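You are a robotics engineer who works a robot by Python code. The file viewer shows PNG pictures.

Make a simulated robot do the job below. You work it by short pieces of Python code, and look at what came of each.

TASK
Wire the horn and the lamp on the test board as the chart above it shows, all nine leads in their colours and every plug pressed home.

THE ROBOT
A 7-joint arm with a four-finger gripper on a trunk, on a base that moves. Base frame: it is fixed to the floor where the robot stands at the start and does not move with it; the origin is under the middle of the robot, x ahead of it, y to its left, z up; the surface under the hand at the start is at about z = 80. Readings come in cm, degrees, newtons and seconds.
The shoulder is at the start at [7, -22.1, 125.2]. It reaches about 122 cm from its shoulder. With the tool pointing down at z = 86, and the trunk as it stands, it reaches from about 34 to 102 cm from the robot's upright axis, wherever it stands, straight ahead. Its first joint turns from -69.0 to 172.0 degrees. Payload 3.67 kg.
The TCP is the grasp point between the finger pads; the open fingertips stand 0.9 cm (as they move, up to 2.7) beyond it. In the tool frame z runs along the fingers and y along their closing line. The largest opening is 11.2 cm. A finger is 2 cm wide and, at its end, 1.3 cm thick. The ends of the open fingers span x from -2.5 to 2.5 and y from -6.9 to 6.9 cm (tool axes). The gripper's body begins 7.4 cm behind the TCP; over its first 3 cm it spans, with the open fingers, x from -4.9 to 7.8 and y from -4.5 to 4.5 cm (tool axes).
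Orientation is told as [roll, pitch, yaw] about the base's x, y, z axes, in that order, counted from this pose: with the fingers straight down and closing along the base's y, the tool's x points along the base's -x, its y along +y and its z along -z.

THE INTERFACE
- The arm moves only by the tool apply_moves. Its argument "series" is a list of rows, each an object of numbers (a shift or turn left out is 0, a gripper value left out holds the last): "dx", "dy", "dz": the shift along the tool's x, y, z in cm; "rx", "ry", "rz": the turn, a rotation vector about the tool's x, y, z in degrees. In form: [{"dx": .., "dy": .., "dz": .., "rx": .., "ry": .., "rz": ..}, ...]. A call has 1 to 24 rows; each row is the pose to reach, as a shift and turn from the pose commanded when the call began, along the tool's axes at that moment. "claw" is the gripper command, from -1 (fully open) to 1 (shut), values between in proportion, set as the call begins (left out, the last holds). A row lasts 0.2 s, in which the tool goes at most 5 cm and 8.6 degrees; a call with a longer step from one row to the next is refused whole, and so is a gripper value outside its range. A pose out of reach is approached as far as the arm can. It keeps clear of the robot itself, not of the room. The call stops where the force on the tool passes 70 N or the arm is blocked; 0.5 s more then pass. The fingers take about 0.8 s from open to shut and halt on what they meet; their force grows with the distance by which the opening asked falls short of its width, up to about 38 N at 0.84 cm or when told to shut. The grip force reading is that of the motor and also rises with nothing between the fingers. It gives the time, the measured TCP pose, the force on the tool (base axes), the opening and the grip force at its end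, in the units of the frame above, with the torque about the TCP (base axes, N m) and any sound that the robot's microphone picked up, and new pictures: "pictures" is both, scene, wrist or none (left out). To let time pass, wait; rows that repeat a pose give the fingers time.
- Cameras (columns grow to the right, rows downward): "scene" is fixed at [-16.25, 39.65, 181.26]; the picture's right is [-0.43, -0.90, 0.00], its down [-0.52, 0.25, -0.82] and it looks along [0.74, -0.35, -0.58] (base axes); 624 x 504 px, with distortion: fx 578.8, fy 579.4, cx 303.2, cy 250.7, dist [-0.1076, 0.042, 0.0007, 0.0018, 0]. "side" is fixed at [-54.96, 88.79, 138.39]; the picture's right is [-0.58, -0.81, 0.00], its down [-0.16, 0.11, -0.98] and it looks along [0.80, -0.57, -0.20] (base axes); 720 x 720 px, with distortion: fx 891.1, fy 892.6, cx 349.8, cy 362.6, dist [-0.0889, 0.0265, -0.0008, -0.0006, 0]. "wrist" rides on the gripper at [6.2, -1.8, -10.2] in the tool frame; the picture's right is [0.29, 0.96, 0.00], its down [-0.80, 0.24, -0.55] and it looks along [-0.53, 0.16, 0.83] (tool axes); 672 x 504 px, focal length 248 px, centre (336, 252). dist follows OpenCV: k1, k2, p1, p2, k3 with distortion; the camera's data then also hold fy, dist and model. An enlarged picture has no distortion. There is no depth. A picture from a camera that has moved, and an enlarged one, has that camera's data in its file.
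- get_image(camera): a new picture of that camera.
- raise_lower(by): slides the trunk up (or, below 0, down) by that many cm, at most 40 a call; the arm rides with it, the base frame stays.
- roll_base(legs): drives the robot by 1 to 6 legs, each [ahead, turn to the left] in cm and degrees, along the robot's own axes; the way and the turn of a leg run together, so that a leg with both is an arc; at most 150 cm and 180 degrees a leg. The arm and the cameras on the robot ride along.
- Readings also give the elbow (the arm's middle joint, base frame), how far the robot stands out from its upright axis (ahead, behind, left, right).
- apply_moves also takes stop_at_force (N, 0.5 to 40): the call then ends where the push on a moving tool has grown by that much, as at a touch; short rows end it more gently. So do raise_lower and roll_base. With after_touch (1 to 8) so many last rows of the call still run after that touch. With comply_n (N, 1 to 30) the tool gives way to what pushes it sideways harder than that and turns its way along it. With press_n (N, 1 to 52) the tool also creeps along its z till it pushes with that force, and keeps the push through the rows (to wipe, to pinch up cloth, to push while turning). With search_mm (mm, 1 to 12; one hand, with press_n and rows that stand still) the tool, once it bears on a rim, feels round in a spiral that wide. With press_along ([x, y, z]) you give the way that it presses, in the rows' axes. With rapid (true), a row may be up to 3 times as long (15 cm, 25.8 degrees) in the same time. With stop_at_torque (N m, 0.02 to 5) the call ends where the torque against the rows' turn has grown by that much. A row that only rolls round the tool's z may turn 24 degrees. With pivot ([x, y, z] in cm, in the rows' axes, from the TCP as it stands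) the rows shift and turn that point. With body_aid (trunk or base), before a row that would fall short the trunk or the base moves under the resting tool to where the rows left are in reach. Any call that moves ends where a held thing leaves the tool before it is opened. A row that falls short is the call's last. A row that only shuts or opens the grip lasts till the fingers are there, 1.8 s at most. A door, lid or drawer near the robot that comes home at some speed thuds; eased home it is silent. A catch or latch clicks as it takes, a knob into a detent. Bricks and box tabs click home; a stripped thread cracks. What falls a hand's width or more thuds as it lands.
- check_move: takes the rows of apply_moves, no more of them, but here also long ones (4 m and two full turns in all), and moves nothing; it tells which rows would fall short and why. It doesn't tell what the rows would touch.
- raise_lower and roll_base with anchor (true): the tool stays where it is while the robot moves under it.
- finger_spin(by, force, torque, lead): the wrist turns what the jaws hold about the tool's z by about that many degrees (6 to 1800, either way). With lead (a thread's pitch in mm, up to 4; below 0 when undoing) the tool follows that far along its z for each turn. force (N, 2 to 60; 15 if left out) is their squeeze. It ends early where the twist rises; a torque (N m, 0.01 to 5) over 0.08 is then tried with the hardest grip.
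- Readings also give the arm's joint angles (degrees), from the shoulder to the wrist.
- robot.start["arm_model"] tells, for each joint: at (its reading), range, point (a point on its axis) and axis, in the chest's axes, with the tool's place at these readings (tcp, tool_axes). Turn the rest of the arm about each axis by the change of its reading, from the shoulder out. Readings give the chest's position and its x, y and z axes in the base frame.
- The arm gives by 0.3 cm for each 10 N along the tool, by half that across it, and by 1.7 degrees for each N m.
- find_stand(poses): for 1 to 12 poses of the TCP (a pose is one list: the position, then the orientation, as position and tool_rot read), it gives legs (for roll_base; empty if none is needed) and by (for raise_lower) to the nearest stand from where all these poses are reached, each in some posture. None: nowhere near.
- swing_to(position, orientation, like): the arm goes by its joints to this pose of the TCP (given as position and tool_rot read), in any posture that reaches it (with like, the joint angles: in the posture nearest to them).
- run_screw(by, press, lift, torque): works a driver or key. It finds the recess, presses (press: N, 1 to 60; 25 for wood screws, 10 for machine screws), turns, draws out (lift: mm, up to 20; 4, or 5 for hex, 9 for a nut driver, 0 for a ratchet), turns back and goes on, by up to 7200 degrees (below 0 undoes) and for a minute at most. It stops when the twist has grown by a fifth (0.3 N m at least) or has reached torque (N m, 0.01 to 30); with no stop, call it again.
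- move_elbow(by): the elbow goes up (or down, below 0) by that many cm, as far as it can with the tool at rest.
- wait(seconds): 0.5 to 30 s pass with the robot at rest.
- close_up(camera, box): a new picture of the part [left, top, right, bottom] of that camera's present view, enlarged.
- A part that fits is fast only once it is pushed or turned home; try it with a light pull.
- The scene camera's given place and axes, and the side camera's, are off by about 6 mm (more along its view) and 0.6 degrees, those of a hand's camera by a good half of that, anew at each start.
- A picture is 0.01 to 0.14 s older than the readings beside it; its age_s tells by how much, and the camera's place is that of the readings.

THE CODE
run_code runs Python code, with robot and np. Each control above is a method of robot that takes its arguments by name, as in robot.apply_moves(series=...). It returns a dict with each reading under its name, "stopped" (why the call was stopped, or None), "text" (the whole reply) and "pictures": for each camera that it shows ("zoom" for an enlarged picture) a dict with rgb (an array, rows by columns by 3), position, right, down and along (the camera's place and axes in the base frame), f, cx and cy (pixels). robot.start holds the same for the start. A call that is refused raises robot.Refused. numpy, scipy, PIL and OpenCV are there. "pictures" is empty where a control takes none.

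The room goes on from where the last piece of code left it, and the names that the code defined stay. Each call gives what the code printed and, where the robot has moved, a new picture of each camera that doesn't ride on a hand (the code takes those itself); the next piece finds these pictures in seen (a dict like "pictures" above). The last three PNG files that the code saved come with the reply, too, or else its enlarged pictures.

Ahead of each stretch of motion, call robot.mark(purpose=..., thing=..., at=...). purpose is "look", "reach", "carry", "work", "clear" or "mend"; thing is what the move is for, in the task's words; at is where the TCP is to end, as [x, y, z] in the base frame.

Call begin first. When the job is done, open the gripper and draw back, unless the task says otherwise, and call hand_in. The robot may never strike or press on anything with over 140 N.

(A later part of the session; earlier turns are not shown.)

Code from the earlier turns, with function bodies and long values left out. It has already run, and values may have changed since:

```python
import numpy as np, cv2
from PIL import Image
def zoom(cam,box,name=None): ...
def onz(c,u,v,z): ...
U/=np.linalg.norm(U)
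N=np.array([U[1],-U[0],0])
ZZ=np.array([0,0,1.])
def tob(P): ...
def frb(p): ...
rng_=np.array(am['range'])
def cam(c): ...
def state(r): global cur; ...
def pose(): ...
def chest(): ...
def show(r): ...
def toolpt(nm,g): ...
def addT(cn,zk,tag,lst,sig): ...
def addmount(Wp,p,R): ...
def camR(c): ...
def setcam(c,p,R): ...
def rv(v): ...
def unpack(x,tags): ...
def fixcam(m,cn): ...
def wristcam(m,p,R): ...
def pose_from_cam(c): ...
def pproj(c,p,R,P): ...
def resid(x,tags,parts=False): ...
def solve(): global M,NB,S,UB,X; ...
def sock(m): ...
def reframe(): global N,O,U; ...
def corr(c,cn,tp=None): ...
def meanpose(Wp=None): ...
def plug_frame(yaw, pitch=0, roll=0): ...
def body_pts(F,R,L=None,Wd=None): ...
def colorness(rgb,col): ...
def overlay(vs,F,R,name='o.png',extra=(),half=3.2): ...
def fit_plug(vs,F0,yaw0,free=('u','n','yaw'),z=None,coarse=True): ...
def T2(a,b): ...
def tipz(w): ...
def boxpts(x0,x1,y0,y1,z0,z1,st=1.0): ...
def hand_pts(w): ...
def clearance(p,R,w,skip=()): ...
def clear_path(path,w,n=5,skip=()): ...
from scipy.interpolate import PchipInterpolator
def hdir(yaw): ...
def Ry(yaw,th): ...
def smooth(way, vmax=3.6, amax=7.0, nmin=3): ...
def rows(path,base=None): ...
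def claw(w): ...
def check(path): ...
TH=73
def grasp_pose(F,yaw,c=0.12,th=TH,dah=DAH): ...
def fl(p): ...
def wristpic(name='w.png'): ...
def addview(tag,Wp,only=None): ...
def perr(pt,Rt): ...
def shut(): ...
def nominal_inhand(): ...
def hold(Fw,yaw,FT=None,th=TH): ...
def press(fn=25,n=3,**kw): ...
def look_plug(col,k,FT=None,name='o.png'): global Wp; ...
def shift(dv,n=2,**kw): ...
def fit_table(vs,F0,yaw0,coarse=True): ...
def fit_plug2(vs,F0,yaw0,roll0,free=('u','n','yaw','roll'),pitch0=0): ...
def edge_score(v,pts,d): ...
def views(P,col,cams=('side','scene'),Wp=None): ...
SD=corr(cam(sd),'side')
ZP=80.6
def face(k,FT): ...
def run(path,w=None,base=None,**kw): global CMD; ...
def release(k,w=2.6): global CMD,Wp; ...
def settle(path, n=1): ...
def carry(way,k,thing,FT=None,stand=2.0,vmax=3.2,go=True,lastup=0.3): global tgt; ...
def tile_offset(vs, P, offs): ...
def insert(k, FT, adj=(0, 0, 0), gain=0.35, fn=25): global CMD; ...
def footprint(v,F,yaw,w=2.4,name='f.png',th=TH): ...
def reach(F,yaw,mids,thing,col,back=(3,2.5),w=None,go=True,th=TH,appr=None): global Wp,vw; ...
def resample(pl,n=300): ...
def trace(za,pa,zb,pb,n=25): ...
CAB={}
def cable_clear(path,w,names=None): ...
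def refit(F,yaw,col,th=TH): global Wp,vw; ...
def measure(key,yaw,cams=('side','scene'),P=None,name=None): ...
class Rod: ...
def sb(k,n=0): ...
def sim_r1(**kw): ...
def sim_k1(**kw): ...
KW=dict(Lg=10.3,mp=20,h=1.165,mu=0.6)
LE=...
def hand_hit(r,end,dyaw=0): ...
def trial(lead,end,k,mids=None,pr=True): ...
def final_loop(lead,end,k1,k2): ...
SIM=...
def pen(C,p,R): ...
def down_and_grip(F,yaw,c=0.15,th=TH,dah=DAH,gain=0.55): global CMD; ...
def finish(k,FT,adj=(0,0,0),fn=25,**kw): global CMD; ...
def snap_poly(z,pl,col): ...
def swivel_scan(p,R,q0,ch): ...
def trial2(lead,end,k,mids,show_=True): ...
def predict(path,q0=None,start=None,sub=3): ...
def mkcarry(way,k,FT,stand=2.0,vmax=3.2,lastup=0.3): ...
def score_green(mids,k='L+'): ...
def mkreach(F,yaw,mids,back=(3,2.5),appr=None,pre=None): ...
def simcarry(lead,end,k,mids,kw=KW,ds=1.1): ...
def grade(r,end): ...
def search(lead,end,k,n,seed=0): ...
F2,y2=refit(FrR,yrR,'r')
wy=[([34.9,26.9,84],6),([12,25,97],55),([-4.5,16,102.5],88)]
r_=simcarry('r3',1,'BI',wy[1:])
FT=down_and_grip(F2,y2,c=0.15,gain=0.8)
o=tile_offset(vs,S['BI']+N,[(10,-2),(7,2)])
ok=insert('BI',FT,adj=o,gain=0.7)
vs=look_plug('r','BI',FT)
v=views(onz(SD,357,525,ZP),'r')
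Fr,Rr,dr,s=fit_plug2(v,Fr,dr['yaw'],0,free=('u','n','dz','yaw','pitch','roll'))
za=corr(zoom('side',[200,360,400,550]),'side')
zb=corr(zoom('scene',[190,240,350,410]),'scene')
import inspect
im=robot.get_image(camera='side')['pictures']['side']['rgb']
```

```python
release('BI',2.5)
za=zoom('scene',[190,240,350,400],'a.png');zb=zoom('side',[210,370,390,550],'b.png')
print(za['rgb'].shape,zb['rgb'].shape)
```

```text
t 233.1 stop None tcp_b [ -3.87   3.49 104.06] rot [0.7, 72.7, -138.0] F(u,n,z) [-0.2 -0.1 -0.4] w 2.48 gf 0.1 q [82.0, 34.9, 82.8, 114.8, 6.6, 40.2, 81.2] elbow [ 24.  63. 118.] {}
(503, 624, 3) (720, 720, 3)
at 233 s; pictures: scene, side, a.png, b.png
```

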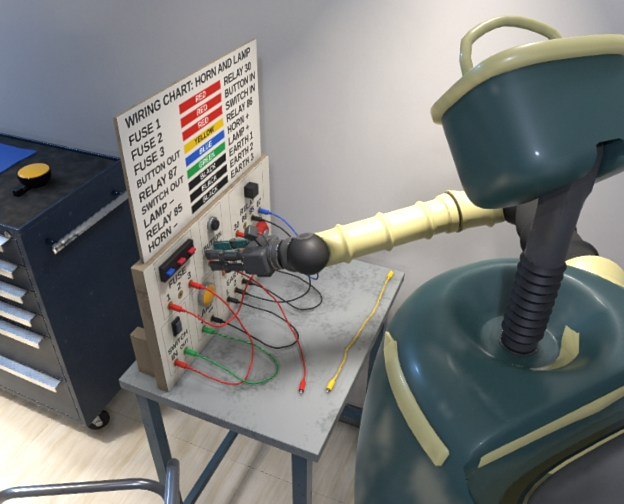

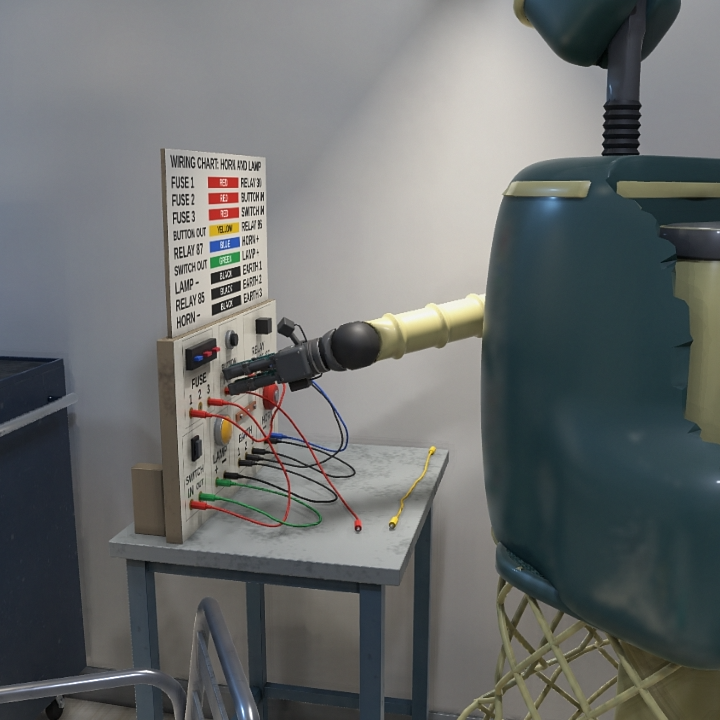

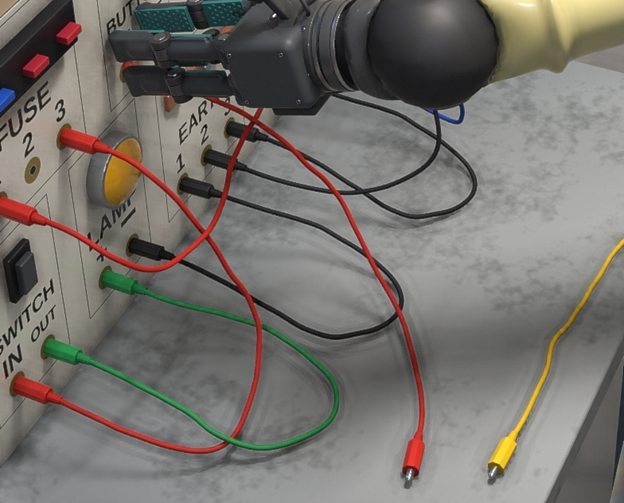

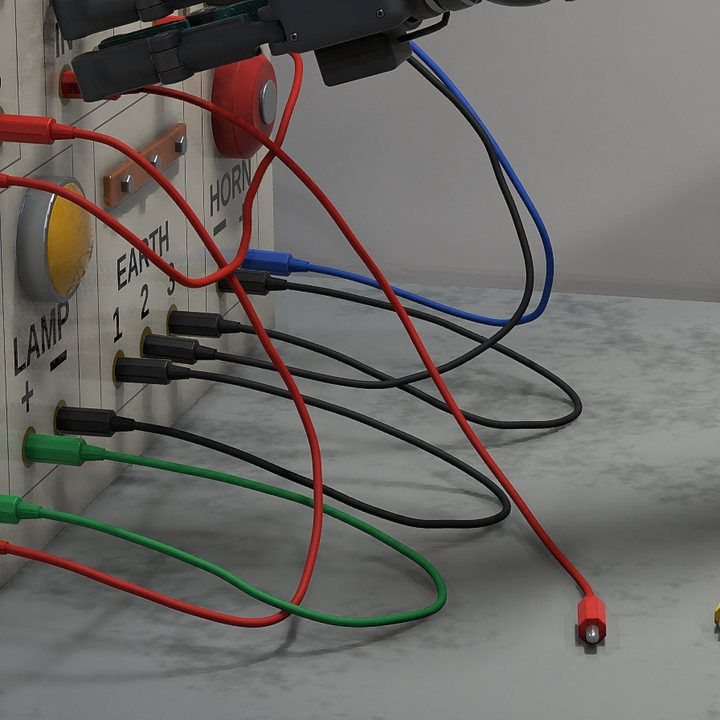

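```python
pa=[(414,458),(421,428),(421,395),(412,350),(398,308),(375,265),(358,232),(338,195),(305,165),(268,130),(235,108),(210,98)]
pb=[(591,603),(580,578),(553,550),(520,502),(480,450),(452,405),(415,340),(385,285),(345,228),(305,175),(262,135),(205,105),(165,92)]
C=trace(za,pa,zb,pb);print(np.array([tob(c) for c in C]).round(1).tolist())
CAB['r3']=np.concatenate([C,[S['BI']+N*3]])
Fr,yr,im=measure('r3',193,P=Fr-1.3*hdir(193),name='o.png')
for hy in(183,187,190,193):
    Fv=Fr-hdir(yr)*0.5+hdir(hy)*0.5
    g=grasp_pose(Fv,hy,c=.15);print(hy,{k:min(pen(c,*g).values()) for k,c in CAB.items() if k!='r3'},pen(CAB['r3'][3:],*g))
```

```text
[[-10.5, 27.0, 80.2], [-8.9, 26.5, 79.6], [-7.3, 26.0, 79.2], [-5.7, 25.4, 79.1], [-4.2, 24.7, 79.0], [-2.6, 23.9, 78.9], [-1.2, 23.0, 78.9], [0.2, 22.0, 79.3], [1.4, 20.9, 79.9], [2.4, 19.8, 80.7], [3.1, 18.6, 81.7], [3.6, 17.5, 82.9], [4.0, 16.5, 84.3], [4.4, 15.5, 85.6], [4.6, 14.6, 87.1], [4.3, 13.9, 88.6], [3.6, 13.3, 90.1], [2.9, 12.7, 91.5], [2.2, 12.0, 92.9], [1.7, 11.2, 94.3], [1.1, 10.3, 95.7], [0.6, 9.3, 97.0], [0.0, 8.2, 98.2], [-0.6, 6.9, 99.1], [-1.1, 5.4, 99.8]]
r3 {'u': -14.3, 'n': 27.38, 'dz': 0.0, 'yaw': 193.42, 'pitch': 0.0, 'roll': 0.99, 'z': 80.6} 0.61
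183 {'r1': 8.3, 'r2': 12.2, 'b': 6.7, 'k3': 3.3, 'g': 5.4} {'fing': 3.1, 'body': 3.1, 'cam': 12.4, 'neck': 3.3, 'ball': 8.0}
187 {'r1': 8.1, 'r2': 11.9, 'b': 5.6, 'k3': 1.7, 'g': 5.2} {'fing': 3.1, 'body': 2.8, 'cam': 12.2, 'neck': 2.9, 'ball': 6.7}
190 {'r1': 8.0, 'r2': 10.9, 'b': 4.9, 'k3': 0.5, 'g': 4.9} {'fing': 3.1, 'body': 2.4, 'cam': 12.1, 'neck': 2.5, 'ball': 5.6}
193 {'r1': 7.8, 'r2': 9.8, 'b': 4.4, 'k3': -0.4, 'g': 4.5} {'fing': 3.1, 'body': 2.0, 'cam': 12.0, 'neck': 2.1, 'ball': 4.6}
at 233 s; pictures: o.png
```

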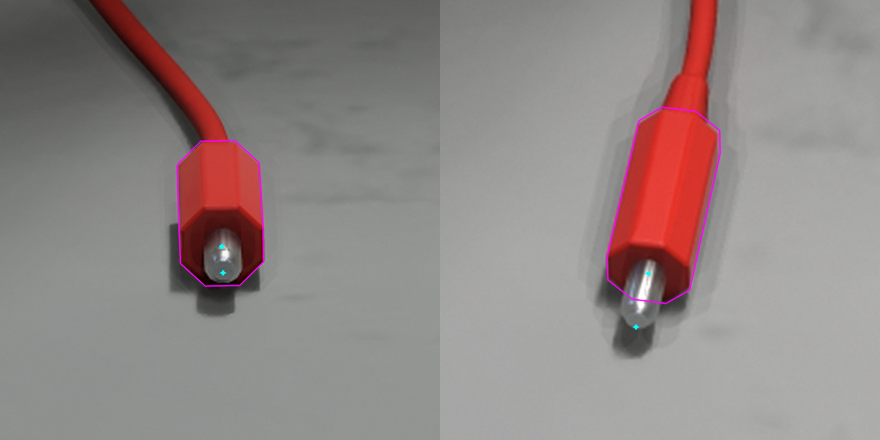

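```python
# lift the trace onto the table where it ran under it (along the scene ray)
oa=np.array(za['position']);C2=[]
for c in C:
    zt=max(c[2]+1.0,80.3) if tob(c)[1]>10 else c[2]
    C2.append(oa+(c-oa)*(zt-oa[2])/(c[2]-oa[2]))
CAB['r3b']=np.concatenate([np.array(C2)[3:],[S['BI']+N*3]]);CAB['r3']=CAB['r3'][3:]
hy=186;Fv=Fr-hdir(yr)*0.5+hdir(hy)*0.5
path,pg=mkreach(Fv,hy,[([-5,15,105],115),([-8,25,96],165)])
print(len(path),predict(path),clear_path(path,2.8,skip=('BI',)),cable_clear(path[2:],2.8));print(check(path))
print([tob(p).round(0).tolist() for p,R in path])
```

```text
21 (array([ 88.,  32.,  54.,  95.,  -9., -65.,  56.]), 'elbow', array([ 23.,  61., 121.]), 'err', np.float64(0.0), 'margin', 21) [('finger/board', (1.06, 0)), ('finger/button', (1.36, 1)), ('finger/table', (1.74, 20)), ('knuckle/table', (2.87, 20)), ('box/table', (2.97, 20))] [('k3/ball', (2.4, 18)), ('r3b/box', (2.8, 18)), ('r3b/knuckle', (3.0, 18)), ('r3b/finger', (3.2, 18)), ('r3/finger', (3.5, 0))]
every row is in reach
None
[[-4.0, 4.0, 105.0], [-4.0, 6.0, 107.0], [-4.0, 9.0, 106.0], [-4.0, 11.0, 106.0], [-5.0, 13.0, 106.0], [-5.0, 15.0, 105.0], [-5.0, 16.0, 104.0], [-6.0, 18.0, 104.0], [-6.0, 19.0, 103.0], [-6.0, 21.0, 102.0], [-7.0, 22.0, 101.0], [-7.0, 23.0, 99.0], [-7.0, 24.0, 98.0], [-8.0, 25.0, 96.0], [-8.0, 25.0, 95.0], [-9.0, 26.0, 92.0], [-9.0, 26.0, 90.0], [-10.0, 27.0, 87.0], [-11.0, 27.0, 86.0], [-11.0, 27.0, 85.0], [-11.0, 27.0, 85.0]]
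at 233 s; pictures: scene, side
```

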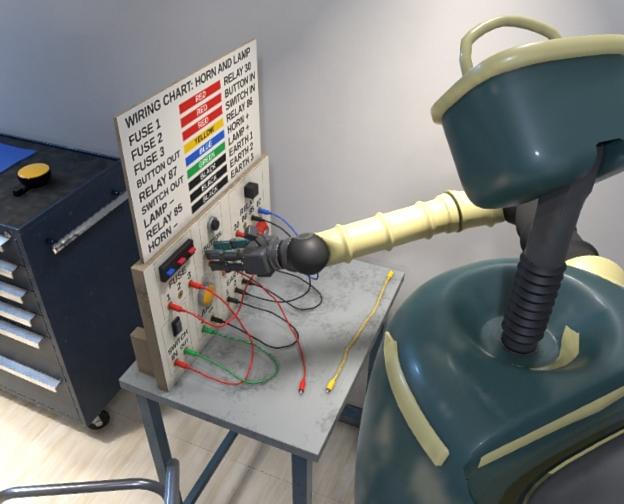

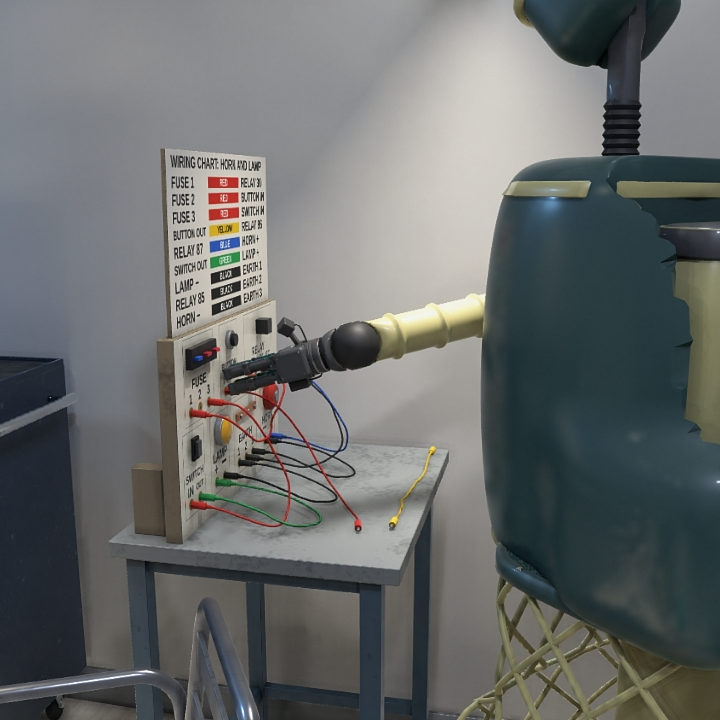

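```python
robot.mark(purpose='reach',thing='free plug of the third red lead',at=fl(pg))
r=run(path,w=2.8)
F2_,y2_=refit(Fr,yr,'r')
```

```text
t 237.6 stop None tcp_b [-10.88  26.95  85.06] rot [0.1, 73.1, -42.6] F(u,n,z) [-0.3  0.5 -0.3] w 2.77 gf 0.1 q [87.0, 31.3, 53.8, 94.6, -9.3, -64.7, 56.2] elbow [ 23.  61. 121.] {}
   meas-cmd [-0.05  0.    0.15] [-0.   0.1 -0. ]
{'u': -14.34, 'n': 27.36, 'dz': 0.0, 'yaw': 193.25, 'pitch': 0.0, 'roll': -3.96, 'z': 80.62} 0.67 moved [-0.04 -0.02  0.01]
at 238 s; pictures: scene, side, w.png, o.png
```

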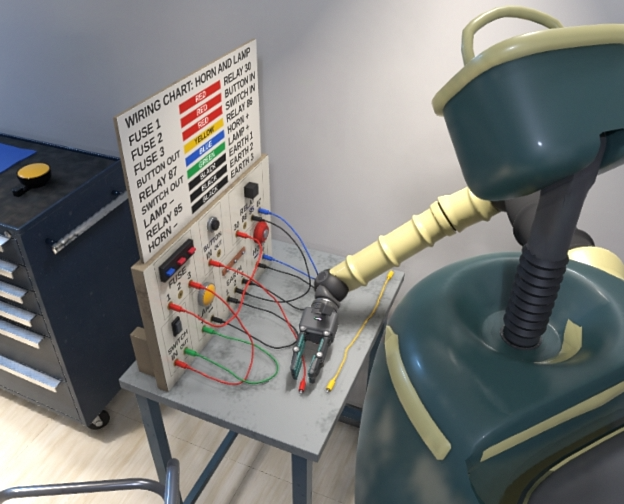

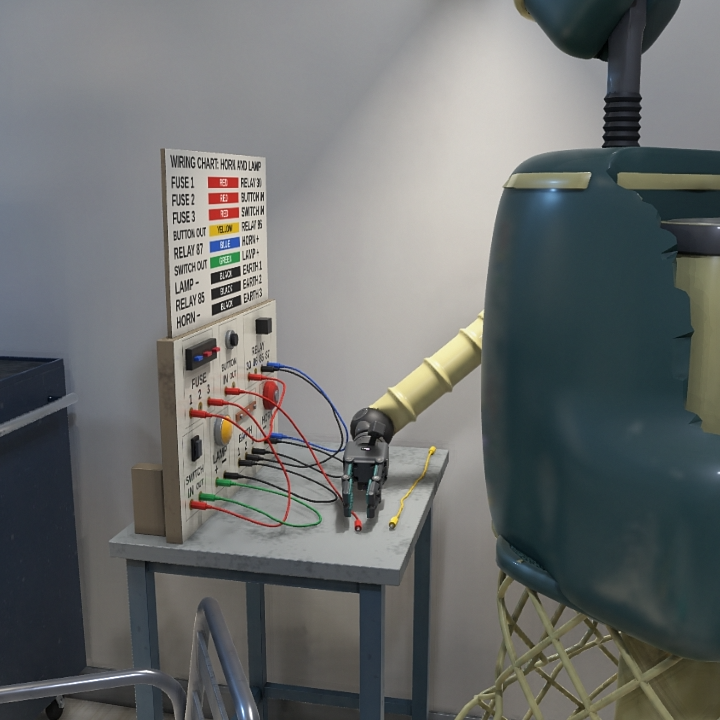

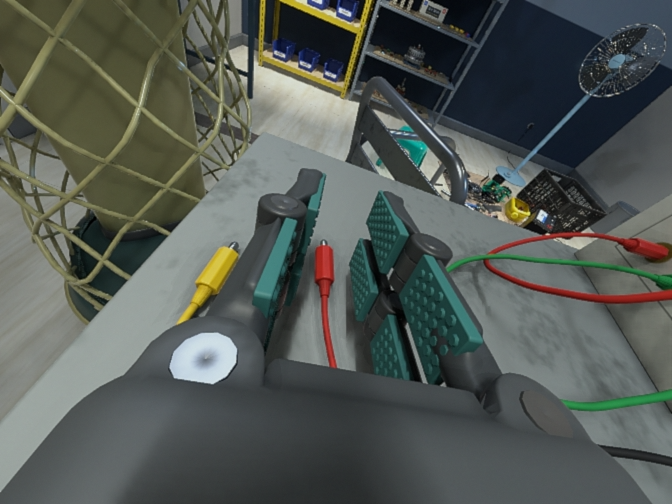

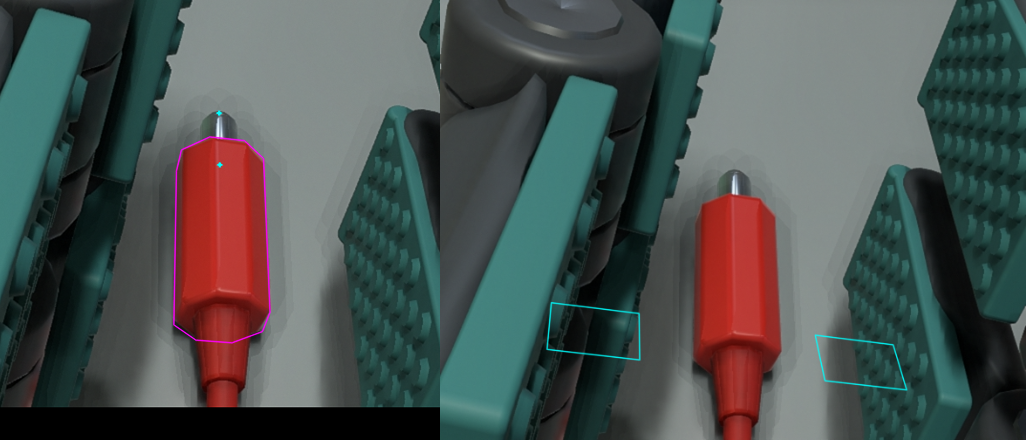

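```python
hy=187;Fv=F2_-hdir(y2_)*0.5+hdir(hy)*0.5
FT=down_and_grip(Fv,hy)
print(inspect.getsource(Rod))
```

```text
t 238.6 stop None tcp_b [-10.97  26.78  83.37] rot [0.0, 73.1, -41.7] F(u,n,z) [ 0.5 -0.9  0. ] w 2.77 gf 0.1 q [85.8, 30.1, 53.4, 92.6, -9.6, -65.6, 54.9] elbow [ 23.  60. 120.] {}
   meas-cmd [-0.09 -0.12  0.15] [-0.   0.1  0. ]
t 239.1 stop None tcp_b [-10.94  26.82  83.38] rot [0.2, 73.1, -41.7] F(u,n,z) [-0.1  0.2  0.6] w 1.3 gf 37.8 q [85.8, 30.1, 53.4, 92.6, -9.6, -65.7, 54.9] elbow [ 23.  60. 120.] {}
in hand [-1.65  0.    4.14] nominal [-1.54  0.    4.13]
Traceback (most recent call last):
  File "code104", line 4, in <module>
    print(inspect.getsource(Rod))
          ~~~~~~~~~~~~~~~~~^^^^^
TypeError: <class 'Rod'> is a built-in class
at 239 s; pictures: scene, side
```

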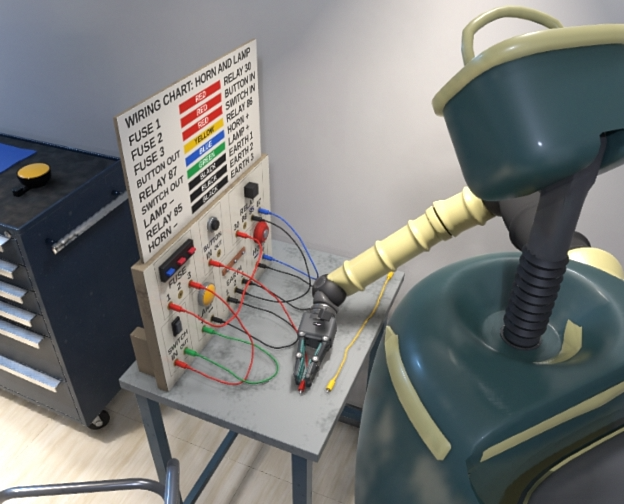

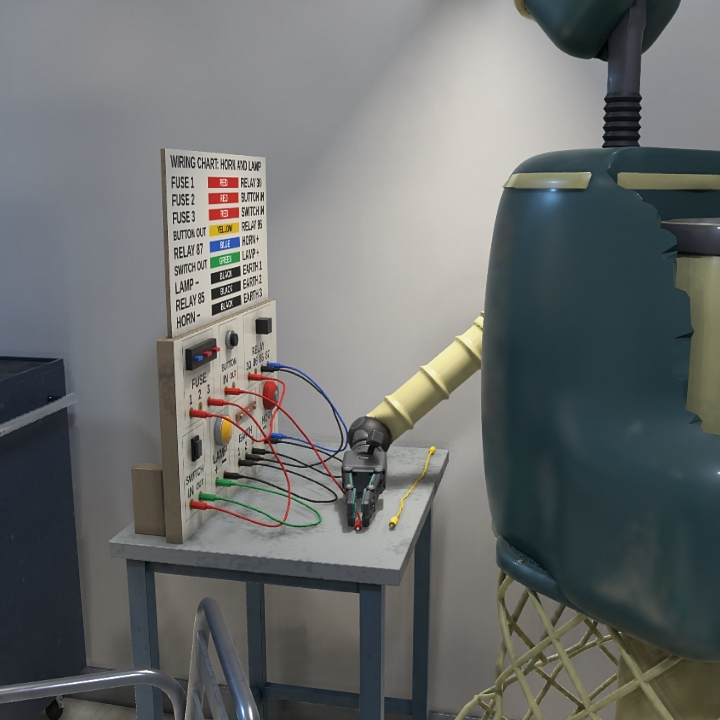

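```python
CAB.pop('r3b');r3c=CAB.pop('r3')
print({k:np.array([tob(c) for c in CAB[k]])[::3].round(0).astype(int).tolist() for k in('r1','r2')})
Fb=tob(Fv)
path=mkcarry([(Fb+[-0.2,-0.2,3.5],184),([-16,23,94],155),([-16.5,13,102],105)],'F2',FT,lastup=0.5)
print(len(path),predict(path),clear_path(path[1:],1.3),cable_clear(path,1.3));check(path)
print([tob(p+R@FT).round(0).tolist() for p,R in path])
```

```text
{'r1': [[-12, 4, 101], [-12, 8, 98], [-12, 11, 94], [-11, 13, 90], [-13, 15, 86], [-16, 15, 82], [-20, 13, 82], [-22, 9, 84], [-22, 4, 85]], 'r2': [[-20, 4, 101], [-20, 8, 99], [-16, 10, 96], [-11, 11, 96], [-6, 9, 96], [-1, 8, 96], [3, 9, 99], [8, 7, 101], [11, 3, 101]]}
19 (array([ 74.,  27.,  87., 122.,   3.,  55.,  79.]), 'elbow', array([ 20.,  58., 112.]), 'err', np.float64(0.0), 'margin', 12) [('finger/plugF1', (1.45, 16)), ('finger/plugF3', (1.45, 17)), ('finger/board', (2.25, 17)), ('finger/fuse', (2.65, 16)), ('finger/table', (3.85, 0))] [('r2/finger', (1.8, 16)), ('r1/finger', (2.0, 17)), ('k3/ball', (2.2, 0)), ('r2/knuckle', (2.2, 18)), ('r1/knuckle', (2.4, 18))]
every row is in reach
[[-14.0, 27.0, 82.0], [-15.0, 27.0, 84.0], [-15.0, 26.0, 87.0], [-15.0, 25.0, 90.0], [-16.0, 24.0, 92.0], [-16.0, 23.0, 94.0], [-16.0, 22.0, 95.0], [-16.0, 21.0, 97.0], [-16.0, 20.0, 98.0], [-16.0, 18.0, 100.0], [-16.0, 17.0, 101.0], [-16.0, 15.0, 102.0], [-16.0, 14.0, 102.0], [-17.0, 11.0, 102.0], [-16.0, 8.0, 102.0], [-16.0, 4.0, 102.0], [-16.0, 3.0, 101.0], [-16.0, 2.0, 101.0], [-16.0, 2.0, 101.0]]
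at 239 s; pictures: scene, side
```

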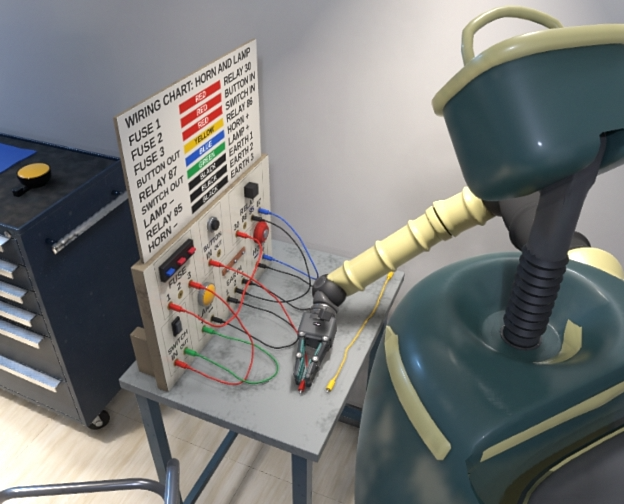

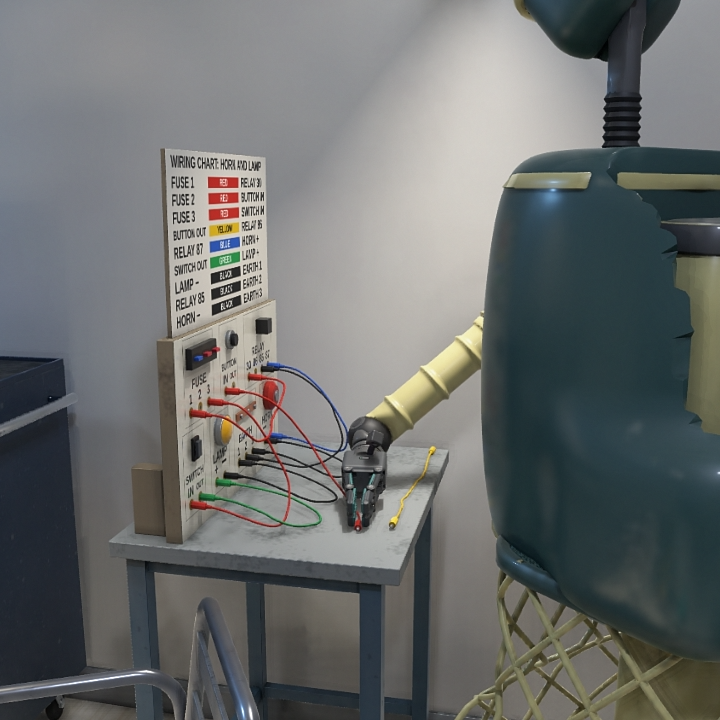

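```python
robot.mark(purpose='carry',thing='red plug to FUSE 2',at=fl(path[-1][0]))
r=run(path)
vs=look_plug('r','F2',FT)
```

```text
t 243.3 stop None tcp_b [-16.4    5.4  104.02] rot [-0.7, 72.9, -139.2] F(u,n,z) [-0.3  0.5  0.3] w 1.3 gf 37.4 q [74.2, 27.1, 87.5, 121.7, 3.2, 55.4, 79.0] elbow [ 20.  58. 112.] {}
   meas-cmd [ 0.09 -0.07  0.06] [ 0.2 -0.1  0.2]
face [0.06 1.94 0.02]
at 243 s; pictures: scene, side, o.png
```

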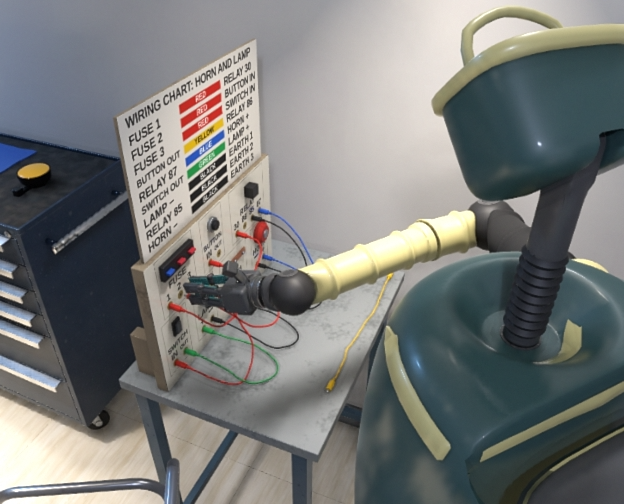

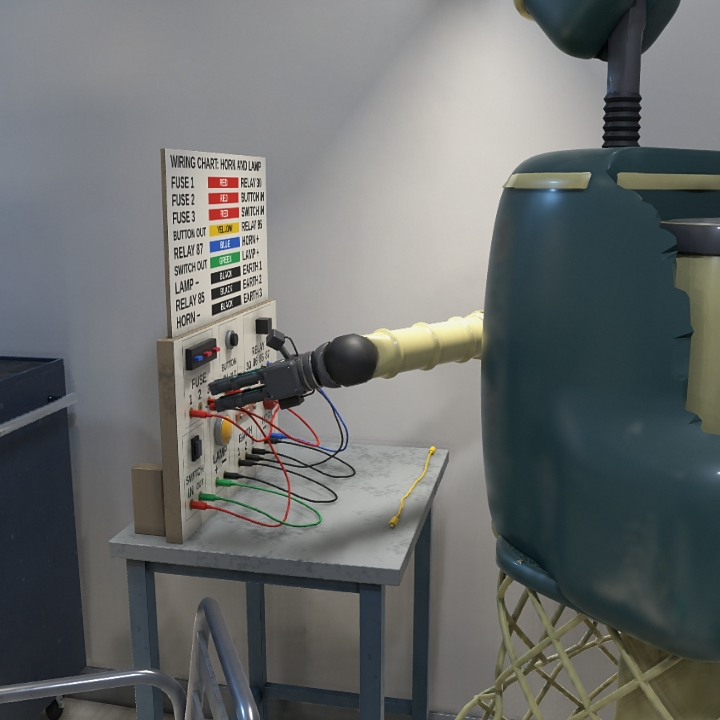

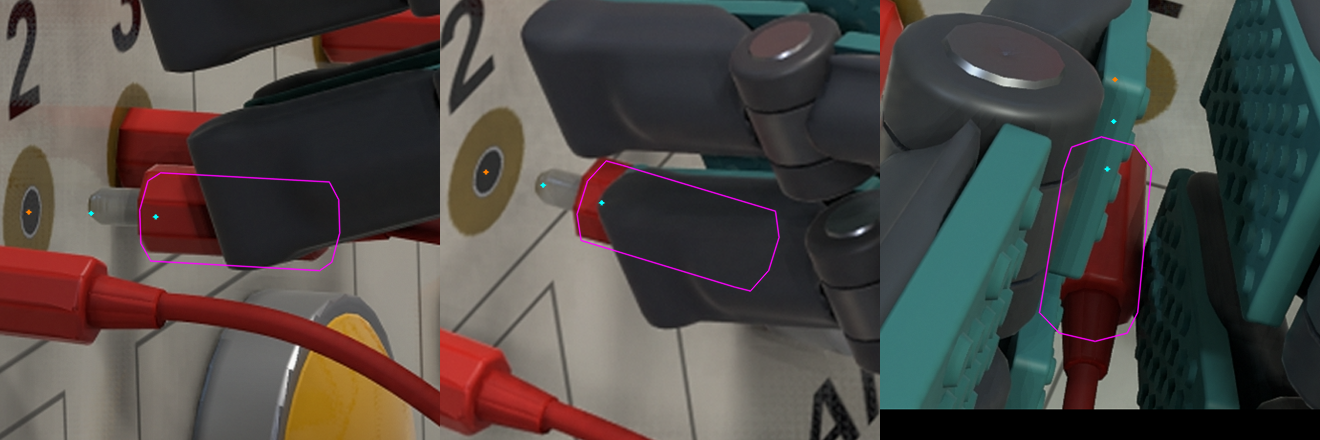

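```python
o=tile_offset(vs,S['F2']+N,[(-5,-7),(-5,-3)]);print(o.round(2))
ok=insert('F2',FT,adj=o,gain=0.7);print(ok)
```

```text
[-0.08 -0.03  0.12]
t 244.7 stop None tcp_b [-16.45   4.17 103.81] rot [-0.8, 72.7, -139.2] F(u,n,z) [-2.   4.4  0.4] w 1.3 gf 37.9 q [74.5, 26.1, 87.4, 119.8, 3.7, 54.4, 78.9] elbow [ 20.  57. 112.] {}
   meas-cmd [ 0.01  0.27 -0.02] [ 0.3 -0.3  0.2]
face [-0.07  0.68 -0.06]
t 245.6 stop None tcp_b [-16.4    3.49 103.87] rot [-1.0, 72.4, -139.5] F(u,n,z) [-2.7 10.7 -0.9] w 1.3 gf 37.8 q [74.8, 25.5, 87.4, 118.8, 4.6, 54.1, 78.7] elbow [ 19.  56. 113.] {}
['mean force: [-7.56, -4.83, 0.54]', 'heard: snap']
face [-0.02  0.02 -0.01]
t 246.5 stop None tcp_b [-16.39   3.54 103.82] rot [-1.0, 73.2, -139.6] F(u,n,z) [-2.6 -4.9  0.5] w 1.3 gf 37.9 q [74.3, 25.8, 87.5, 119.1, 3.2, 53.8, 79.1] elbow [ 19.  57. 112.] {}
{'mean force': [1.19, 4.11, 1.65]}
pull -3.6 face [ 0.    0.03 -0.02]
True
at 247 s; pictures: scene, side
```

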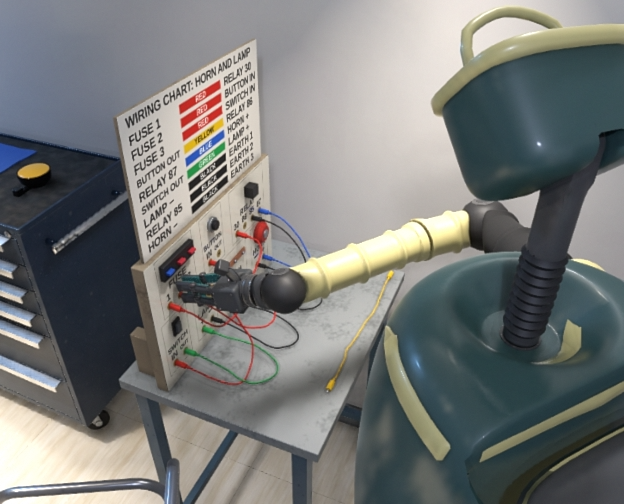

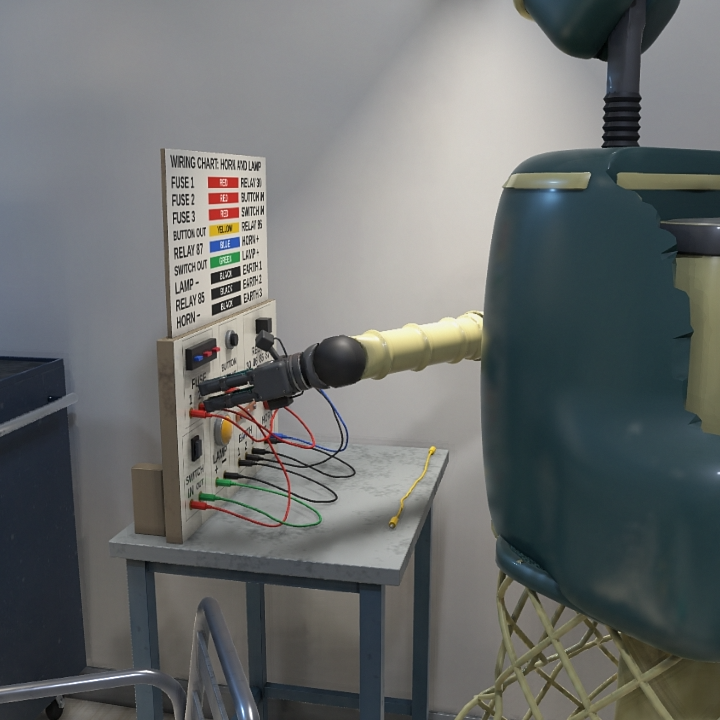

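```python
import os,time
print(os.cpu_count(),rng_.tolist())
t0=time.time();r_=simcarry('y',1,'BO',[([25,25,95],40),([5,18,103],90)]);print(time.time()-t0,r_.plug(0),r_.len)
print({k:np.array([tob(c) for c in CAB[k]])[::3].round(0).astype(int).tolist() for k in('k3','b','g')})
```

```text
2 [[-66.0, 170.0], [-23.0, 147.0], [-147.0, 147.0], [2.0, 144.0], [-164.0, 164.0], [-115.0, 115.0], [-172.0, 172.0]]
0.5670764446258545 (array([-10.4,  34.9,  80.7]), 243, 4) 62.03404952051588
{'k3': [[17, 6, 101], [16, 10, 99], [16, 14, 96], [14, 17, 93], [12, 18, 89], [11, 16, 85], [9, 13, 84], [7, 8, 84], [6, 4, 85]], 'b': [[21, 7, 100], [20, 11, 98], [18, 14, 95], [18, 16, 92], [18, 18, 88], [20, 16, 84], [22, 13, 83], [22, 8, 84], [22, 4, 85]], 'g': [[-18, 3, 85], [-18, 7, 85], [-19, 10, 84], [-19, 13, 82], [-18, 16, 81], [-15, 19, 80], [-12, 19, 80], [-9, 17, 81], [-8, 14, 82], [-8, 11, 83], [-9, 8, 85], [-10, 5, 85]]}
at 247 s; pictures: none, as the robot has not moved
```

```python
LE['y']=([-11.6,32.9,80.6],[35.4,33.7,80.6])
def ysim(mids,k='BO',end=1,kw=KW,ds=1.2,log=False):
    A,B=LE['y'];r=Rod(A,B,**kw);r.step();P=np.array((A,B)[end]);y0=(180,0)[end]
    way=[(P,y0),(P+[-.6*(2*end-1),-0.3,3.4],y0+(90-y0)*0.05)]+mids+[(sb(k,4.2)+[0,0,.3],90),(sb(k),90)]
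    W=np.array([list(b)+[y] for b,y in way],float);seg=np.maximum(np.linalg.norm(np.diff(W[:,:3],axis=0),axis=1),abs(np.diff(W[:,3]))/6)+1e-6
    ss=np.r_[0,np.cumsum(seg)];f=PchipInterpolator(ss,W);r.mx=0
    for i,t in enumerate(np.linspace(0,ss[-1],int(ss[-1]/ds)+2)[1:]):
        y=f(t);r.clamp(end,y[:3],y[3]);r.step(it=16);on=(r.x[:,2]<80.75)
        if on.any(): r.mx=max(r.mx,r.x[on,1].max())
        if log and i%5==4: print('   ',y.round(0),r.plug(1-end))
    r.step();r.len=ss[-1];return r
tests={'in-low':[([35,24,92],30),([28,20,100],60),([8,18,103],85)],
'in-far':[([36,22,98],40),([34,14,106],80),([15,14,105],95)],
'in+out':[([36,22,98],40),([28,18,104],80),([5,24,100],100)],
'up':[([33,26,105],40),([24,20,115],80),([3,18,106],95)],
'up2':[([30,26,110],40),([15,20,122],80),([0,22,108],95)],
'over':[([28,27,95],40),([5,22,100],90),([-8,16,104],100)],
'in-push':[([36,22,98],40),([22,20,96],70),([-2,20,98],90)]}
for nm,m in tests.items():
    r_=ysim(m);print(nm,r_.plug(0),round(r_.mx,1),round(r_.len),grade(r_,0))
r_=ysim(tests['in+out'],log=True)
```

```text
in-low (array([-5.8, 34.7, 80.7]), 239, 4) 34.7 68 (-9, 0, 0, 0)
in-far (array([ 6.8, 33. , 80.7]), 255, 3) 33.7 75 (-9, 0, 0, 0)
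in+out (array([-0.5, 34.2, 80.7]), 241, 3) 34.2 81 (-9, 0, 0, 0)
up (array([ 5.6, 35.1, 80.7]), 265, 3) 35.1 83 (-9, 0, 0, 0)
up2 (array([12.5, 31.6, 80.7]), 319, 4) 33.6 95 (-9, 0, 0, 0)
over (array([-10.2,  35. ,  80.7]), 244, 4) 35.0 76 (-9, 0, 0, 0)
in-push (array([-2.3, 34.3, 80.7]), 238, 3) 34.3 80 (-9, 0, 0, 0)
    [35. 33. 86.  8.] (array([-10.9,  32.9,  80.6]), 179, 1)
    [35. 29. 91. 19.] (array([-8.6, 33. , 80.6]), 182, 1)
    [36. 24. 96. 31.] (array([-5.4, 32.9, 80.6]), 186, 0)
    [ 35.  21. 100.  48.] (array([-2.2, 32.5, 80.6]), 188, 0)
    [ 30.  18. 103.  74.] (array([-1.6, 32.4, 80.6]), 188, -3)
    [ 25.  18. 104.  85.] (array([-1.6, 32.4, 80.6]), 185, 0)
    [ 18.  20. 103.  92.] (array([-1.6, 32. , 80.7]), 176, 4)
    [ 12.  22. 101.  97.] (array([-1.6, 32. , 80.7]), 177, 3)
    [  6.  24. 100. 100.] (array([-1.6, 32. , 80.7]), 178, 3)
    [  4.  23. 100.  99.] (array([-1.6, 32. , 80.7]), 177, 4)
    [  2.  18. 101.  96.] (array([-1.6, 31.9, 80.8]), 175, 5)
    [  0.  10. 101.  92.] (array([-1.6, 32.5, 80.8]), 188, 5)
    [  0.   4. 101.  90.] (array([-1.1, 33.7, 80.7]), 220, 4)
at 247 s; pictures: none, as the robot has not moved
```

```python
tests={'a':[([-18,26,92],160),([-16,17,102],140),([0,20,103],95)],
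'b':[([-16,22,96],175),([-14,12,106],165),([-2,22,104],100)],
'c':[([-12,22,100],175),([-8,12,110],165),([2,22,105],100)],
'd':[([-20,22,96],178),([-20,14,104],170),([-2,24,102],100)],
'e':[([-10,20,104],178),([-4,12,114],170),([4,22,108],100)],
}
for nm,m in tests.items():
    for k in('R86','BO'):
        r_=ysim(m,k=k,end=0);print(nm,k,r_.plug(1),round(r_.mx,1),round(r_.len))
p0=hold(S['R86']+N*8+ZZ*3,90)
for Fb,y in(([25,28,80.6],0),([25,28,80.6],350),([25,28,80.6],340),([18,26,80.6],350),([18,26,80.6],335)):
    g=grasp_pose(frb(Fb),y)
    for dz,du in((0,0),(12,0),(0,-12),(12,-12)):
        sh=-ZZ*dz-U*du
        pa_=smooth([pose(),(p0[0]+sh,p0[1]),(g[0]+ZZ*10+sh,Ry(y-360+30 if y>180 else y+30,TH)),(g[0]+sh,g[1])])
        print(Fb,y,dz,du,predict(pa_,start=pose()))
```

```text
a R86 (array([18.9, 33.5, 80.7]), 310, 4) 33.7 71
a BO (array([19.1, 33.1, 80.6]), 310, 0) 33.7 66
b R86 (array([18. , 29.4, 80.7]), 330, 4) 33.7 78
b BO (array([17.8, 29.6, 80.7]), 321, 4) 33.7 73
c R86 (array([20.3, 29. , 80.7]), 333, 4) 33.8 78
c BO (array([20. , 29.3, 80.6]), 322, 1) 33.8 75
d R86 (array([14.4, 29.6, 80.7]), 324, 4) 33.7 83
d BO (array([14.6, 29.4, 80.7]), 329, 4) 33.7 78
e R86 (array([19.3, 29.7, 80.7]), 330, 4) 33.8 81
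e BO (array([19. , 30. , 80.6]), 319, 1) 33.8 79
[25, 28, 80.6] 0 0 0 (array([ 53.,  37.,  96., 104., -10., 112., 108.]), 'elbow', array([19., 71., 99.]), 'err', np.float64(0.0), 'margin', 3)
[25, 28, 80.6] 0 12 0 (array([ 37.,  32., 107.,  93., -24., 103., 106.]), 'elbow', array([12., 73., 90.]), 'err', np.float64(0.0), 'margin', 12)
[25, 28, 80.6] 0 0 -12 (array([ 54.,  41.,  98.,  95.,  -8.,  99., 106.]), 'elbow', array([ 21.,  74., 102.]), 'err', np.float64(0.0), 'margin', 16)
[25, 28, 80.6] 0 12 -12 (array([ 36.,  33., 117.,  84., -25.,  89., 102.]), 'elbow', array([12., 75., 90.]), 'err', np.float64(0.0), 'margin', 25)
[25, 28, 80.6] 350 0 0 (array([ 51.,  33., 100.,  99.,  -9., 115., 109.]), 'elbow', array([17., 68., 98.]), 'err', np.float64(3.0), 'margin', 0)
[25, 28, 80.6] 350 12 0 (array([ 39.,  28., 108.,  87., -21., 110., 108.]), 'elbow', array([10., 70., 89.]), 'err', np.float64(0.0), 'margin', 5)
[25, 28, 80.6] 350 0 -12 (array([ 56.,  37.,  99.,  90.,  -5., 107., 109.]), 'elbow', array([ 20.,  70., 102.]), 'err', np.float64(0.0), 'margin', 8)
[25, 28, 80.6] 350 12 -12 (array([ 39.,  29., 117.,  78., -23.,  97., 105.]), 'elbow', array([11., 70., 90.]), 'err', np.float64(0.0), 'margin', 18)
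[25, 28, 80.6] 340 0 0 (array([ 46.,  27., 110.,  93., -16., 115., 105.]), 'elbow', array([13., 66., 93.]), 'err', np.float64(6.9), 'margin', 0)
[25, 28, 80.6] 340 12 0 (array([ 39.,  23., 111.,  81., -21., 115., 110.]), 'elbow', array([ 8., 66., 88.]), 'err', np.float64(0.8), 'margin', 0)
[25, 28, 80.6] 340 0 -12 (array([ 57.,  33.,  99.,  83.,  -2., 114., 112.]), 'elbow', array([ 19.,  66., 101.]), 'err', np.float64(0.0), 'margin', 1)
[25, 28, 80.6] 340 12 -12 (array([ 41.,  24., 117.,  71., -21., 104., 107.]), 'elbow', array([10., 66., 90.]), 'err', np.float64(0.0), 'margin', 11)
[18, 26, 80.6] 350 0 0 (array([ 39.,  25., 113., 100., -27., 115.,  96.]), 'elbow', array([ 9., 67., 89.]), 'err', np.float64(5.7), 'margin', 0)
[18, 26, 80.6] 350 12 0 (array([ 37.,  23., 108.,  88., -25., 115., 107.]), 'elbow', array([ 7., 67., 87.]), 'err', np.float64(0.3), 'margin', 0)
[18, 26, 80.6] 350 0 -12 (array([ 55.,  33.,  98.,  93.,  -6., 114., 109.]), 'elbow', array([ 18.,  67., 100.]), 'err', np.float64(0.0), 'margin', 1)
[18, 26, 80.6] 350 12 -12 (array([ 38.,  26., 115.,  81., -25., 104., 105.]), 'elbow', array([ 9., 69., 88.]), 'err', np.float64(0.0), 'margin', 11)
[18, 26, 80.6] 335 0 0 (array([ 25.,   6., 143.,  90., -59., 115.,  80.]), 'elbow', array([-7., 63., 80.]), 'err', np.float64(8.5), 'margin', 0)
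[18, 26, 80.6] 335 12 0 (array([ 28.,  11., 130.,  79., -43., 115.,  99.]), 'elbow', array([-3., 64., 81.]), 'err', np.float64(3.1), 'margin', 0)
[18, 26, 80.6] 335 0 -12 (array([ 54.,  26., 103.,  83.,  -5., 115., 112.]), 'elbow', array([15., 62., 98.]), 'err', np.float64(5.5), 'margin', 0)
[18, 26, 80.6] 335 12 -12 (array([ 41.,  19., 117.,  70., -22., 113., 109.]), 'elbow', array([ 7., 62., 89.]), 'err', np.float64(0.0), 'margin', 2)
at 247 s; pictures: none, as the robot has not moved
```

```python
CAB['r3']=np.array([frb(x) for x in([-16.5,4,101],[-16,9,99],[-14,14,95],[-10,17,91],[-6,15,94],[-4,9,99],[-4,4,101])])
def gradeY(r):
    F,yw,pt=r.plug(0);best=(-9,0,0,0);own=frb(r.x[10:])
    for dy in(-14,-9,-4,0,6):
        y=yw+dy
        if y>212 or y<120: continue
        g=grasp_pose(frb(F),y)
        c1=min(v for k,v in pen(own,*g).items() if k!='fing');c2=min(min(pen(CAB[n_],*g).values()) for n_ in('k3','b','r3'))
        s=min(c1,1.5)+min(c2,1.5)-0.06*abs(dy)
        if s>best[0]: best=(round(s,2),dy,c1,c2)
    return best
lo=np.array([10,12,88,0, 5,10,90,10, -8,14,94,60.]);hi=np.array([36,32,118,60, 36,30,122,100, 25,32,112,125.])
def tomids(v): return [(list(v[i:i+3]),v[i+3]) for i in(0,4,8)]
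def cost(v,k,kw=KW):
    r=ysim(tomids(v),k=k,kw=kw,ds=1.4);F,yw,pt=r.plug(0);g=gradeY(r)
    return max(0,yw-195)/12+max(0,150-yw)/12-max(g[0],-2)*0.6+0.03*r.len+max(0,r.mx-35)+max(0,abs(pt)-5)*0.1,F,yw,pt,round(r.len),g
rs=np.random.RandomState(1);POOL={'BO':[],'R86':[]};t0=time.time()
while time.time()-t0<150:
    for k in POOL:
        v=rs.uniform(lo,hi);POOL[k].append((cost(v,k),v))
for k in POOL:
    POOL[k].sort(key=lambda x:x[0][0]);print(k,len(POOL[k]))
    for c,v in POOL[k][:6]: print('  ',round(c[0],2),c[1:],v.round(0).astype(int).tolist())
```

```text
BO 84
   2.76 (array([-7.7, 29.4, 80.7]), 208, 4, 97, (2.06, -14, 2.0, 1.4)) [11, 14, 117, 37, 18, 13, 111, 13, 2, 20, 105, 102]
   3.61 (array([-0.6, 28.7, 80.7]), 214, 4, 93, (1.26, -14, 2.0, 0.6)) [19, 15, 110, 42, 26, 15, 112, 30, 6, 21, 100, 64]
   6.39 (array([-5.4, 32.1, 80.7]), 222, 4, 94, (-0.64, -14, 2.1, -1.3)) [17, 14, 94, 30, 28, 14, 98, 87, 6, 25, 98, 67]
   6.43 (array([-3.5, 32.7, 80.7]), 227, 3, 86, (-9, 0, 0, 0)) [26, 27, 96, 36, 30, 11, 94, 86, 12, 24, 98, 79]
   6.49 (array([-2.3, 32.6, 80.7]), 228, 3, 85, (-9, 0, 0, 0)) [30, 16, 106, 45, 25, 22, 99, 76, 23, 22, 108, 64]
   6.5 (array([-4.2, 32.8, 80.7]), 227, 3, 88, (-9, 0, 0, 0)) [29, 19, 107, 15, 25, 17, 99, 92, 23, 25, 98, 121]
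R86 84
   1.67 (array([ 4.7, 27.8, 80.7]), 201, 4, 88, (2.46, -9, 1.7, 2.8)) [28, 22, 107, 21, 14, 13, 120, 82, 23, 17, 111, 121]
   2.41 (array([ 7.3, 20.7, 80.8]), 177, 5, 120, (1.96, -14, 1.4, 1.4)) [11, 16, 112, 1, 14, 10, 122, 62, 2, 31, 103, 90]
   2.47 (array([10. , 29.8, 80.7]), 214, 4, 85, (2.76, -4, 1.5, 2.0)) [32, 17, 109, 32, 34, 22, 117, 11, 25, 15, 100, 121]
   3.25 (array([ 4.1, 31.5, 80.7]), 218, 4, 94, (2.46, -9, 1.6, 1.7)) [31, 13, 111, 44, 13, 15, 110, 41, 18, 22, 108, 124]
   3.6 (array([10.2, 31.3, 80.7]), 221, 4, 97, (2.46, -9, 1.9, 2.9)) [16, 21, 113, 27, 34, 17, 110, 98, 13, 15, 102, 82]
   3.72 (array([ 0.1, 30. , 80.7]), 213, 4, 117, (2.16, -14, 1.8, 2.2)) [14, 16, 109, 34, 32, 15, 110, 13, 9, 30, 112, 61]
at 247 s; pictures: none, as the robot has not moved
```

```python
lo=np.array([5,11,88,0, -5,10,90,10, -10,14,94,60.]);hi=np.array([36,32,124,70, 36,30,126,100, 28,32,118,125.])
def refine(T):
    t0=time.time()
    while time.time()-t0<T:
        for k in POOL:
            P=POOL[k];a=P[min(rs.geometric(0.4)-1,len(P)-1)][1]
            v=np.clip(a+rs.randn(12)*np.array([4,2.5,3,12]*3)*rs.choice([0.5,1.0])*(rs.rand(12)<0.6),lo,hi)
            P.append((cost(v,k),v));P.sort(key=lambda x:x[0][0])
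    for k in POOL:
        print(k,len(POOL[k]))
        for c,v in POOL[k][:6]: print('  ',round(c[0],2),c[1:],v.round(0).astype(int).tolist())
refine(240)
```

```text
BO 257
   1.38 (array([-5.5, 24.6, 80.7]), 191, 4, 95, (2.46, -9, 1.5, 1.5)) [8, 15, 120, 33, 13, 10, 113, 11, 4, 14, 98, 109]
   1.4 (array([-6.5, 23.5, 80.7]), 186, 4, 94, (2.36, -9, 1.4, 2.0)) [6, 13, 120, 33, 13, 10, 113, 29, 4, 14, 103, 105]
   1.4 (array([-4.8, 24.6, 80.7]), 192, 4, 92, (2.26, -9, 1.5, 1.3)) [9, 14, 120, 40, 13, 11, 111, 11, 4, 14, 100, 96]
   1.43 (array([-4.8, 23.7, 80.7]), 189, 4, 91, (2.16, -14, 1.6, 2.7)) [9, 13, 120, 40, 11, 11, 112, 25, 2, 14, 100, 96]
   1.44 (array([-5.5, 24.7, 80.7]), 192, 4, 93, (2.26, -9, 1.5, 1.3)) [8, 15, 120, 33, 13, 10, 113, 11, 4, 14, 100, 111]
   1.45 (array([-5.3, 23.9, 80.7]), 189, 4, 94, (2.26, -9, 1.4, 1.4)) [8, 14, 120, 33, 13, 10, 111, 11, 4, 14, 100, 105]
R86 257
   0.8 (array([ 3.9, 25.6, 80.7]), 192, 4, 76, (2.46, -9, 1.6, 2.7)) [25, 17, 105, 0, 20, 12, 119, 65, 13, 14, 111, 112]
   0.8 (array([ 3.9, 26.2, 80.7]), 195, 4, 76, (2.46, -9, 1.6, 2.8)) [24, 17, 105, 0, 20, 13, 119, 66, 16, 14, 106, 112]
   0.81 (array([ 2.2, 26.4, 80.7]), 195, 4, 76, (2.46, -9, 1.6, 2.8)) [21, 17, 105, 7, 20, 12, 118, 57, 17, 14, 106, 114]
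   0.82 (array([ 4. , 25.7, 80.7]), 193, 4, 77, (2.46, -9, 1.6, 2.7)) [25, 17, 105, 0, 20, 12, 119, 65, 16, 14, 105, 112]
   0.87 (array([ 7.9, 25.2, 80.7]), 194, 4, 78, (2.46, -9, 1.5, 2.4)) [25, 18, 106, 0, 24, 12, 119, 67, 13, 14, 110, 112]
   0.87 (array([ 7.7, 24. , 80.7]), 189, 4, 78, (2.46, -9, 1.5, 2.1)) [23, 17, 106, 0, 20, 12, 120, 65, 18, 14, 107, 119]
at 247 s; pictures: none, as the robot has not moved
```

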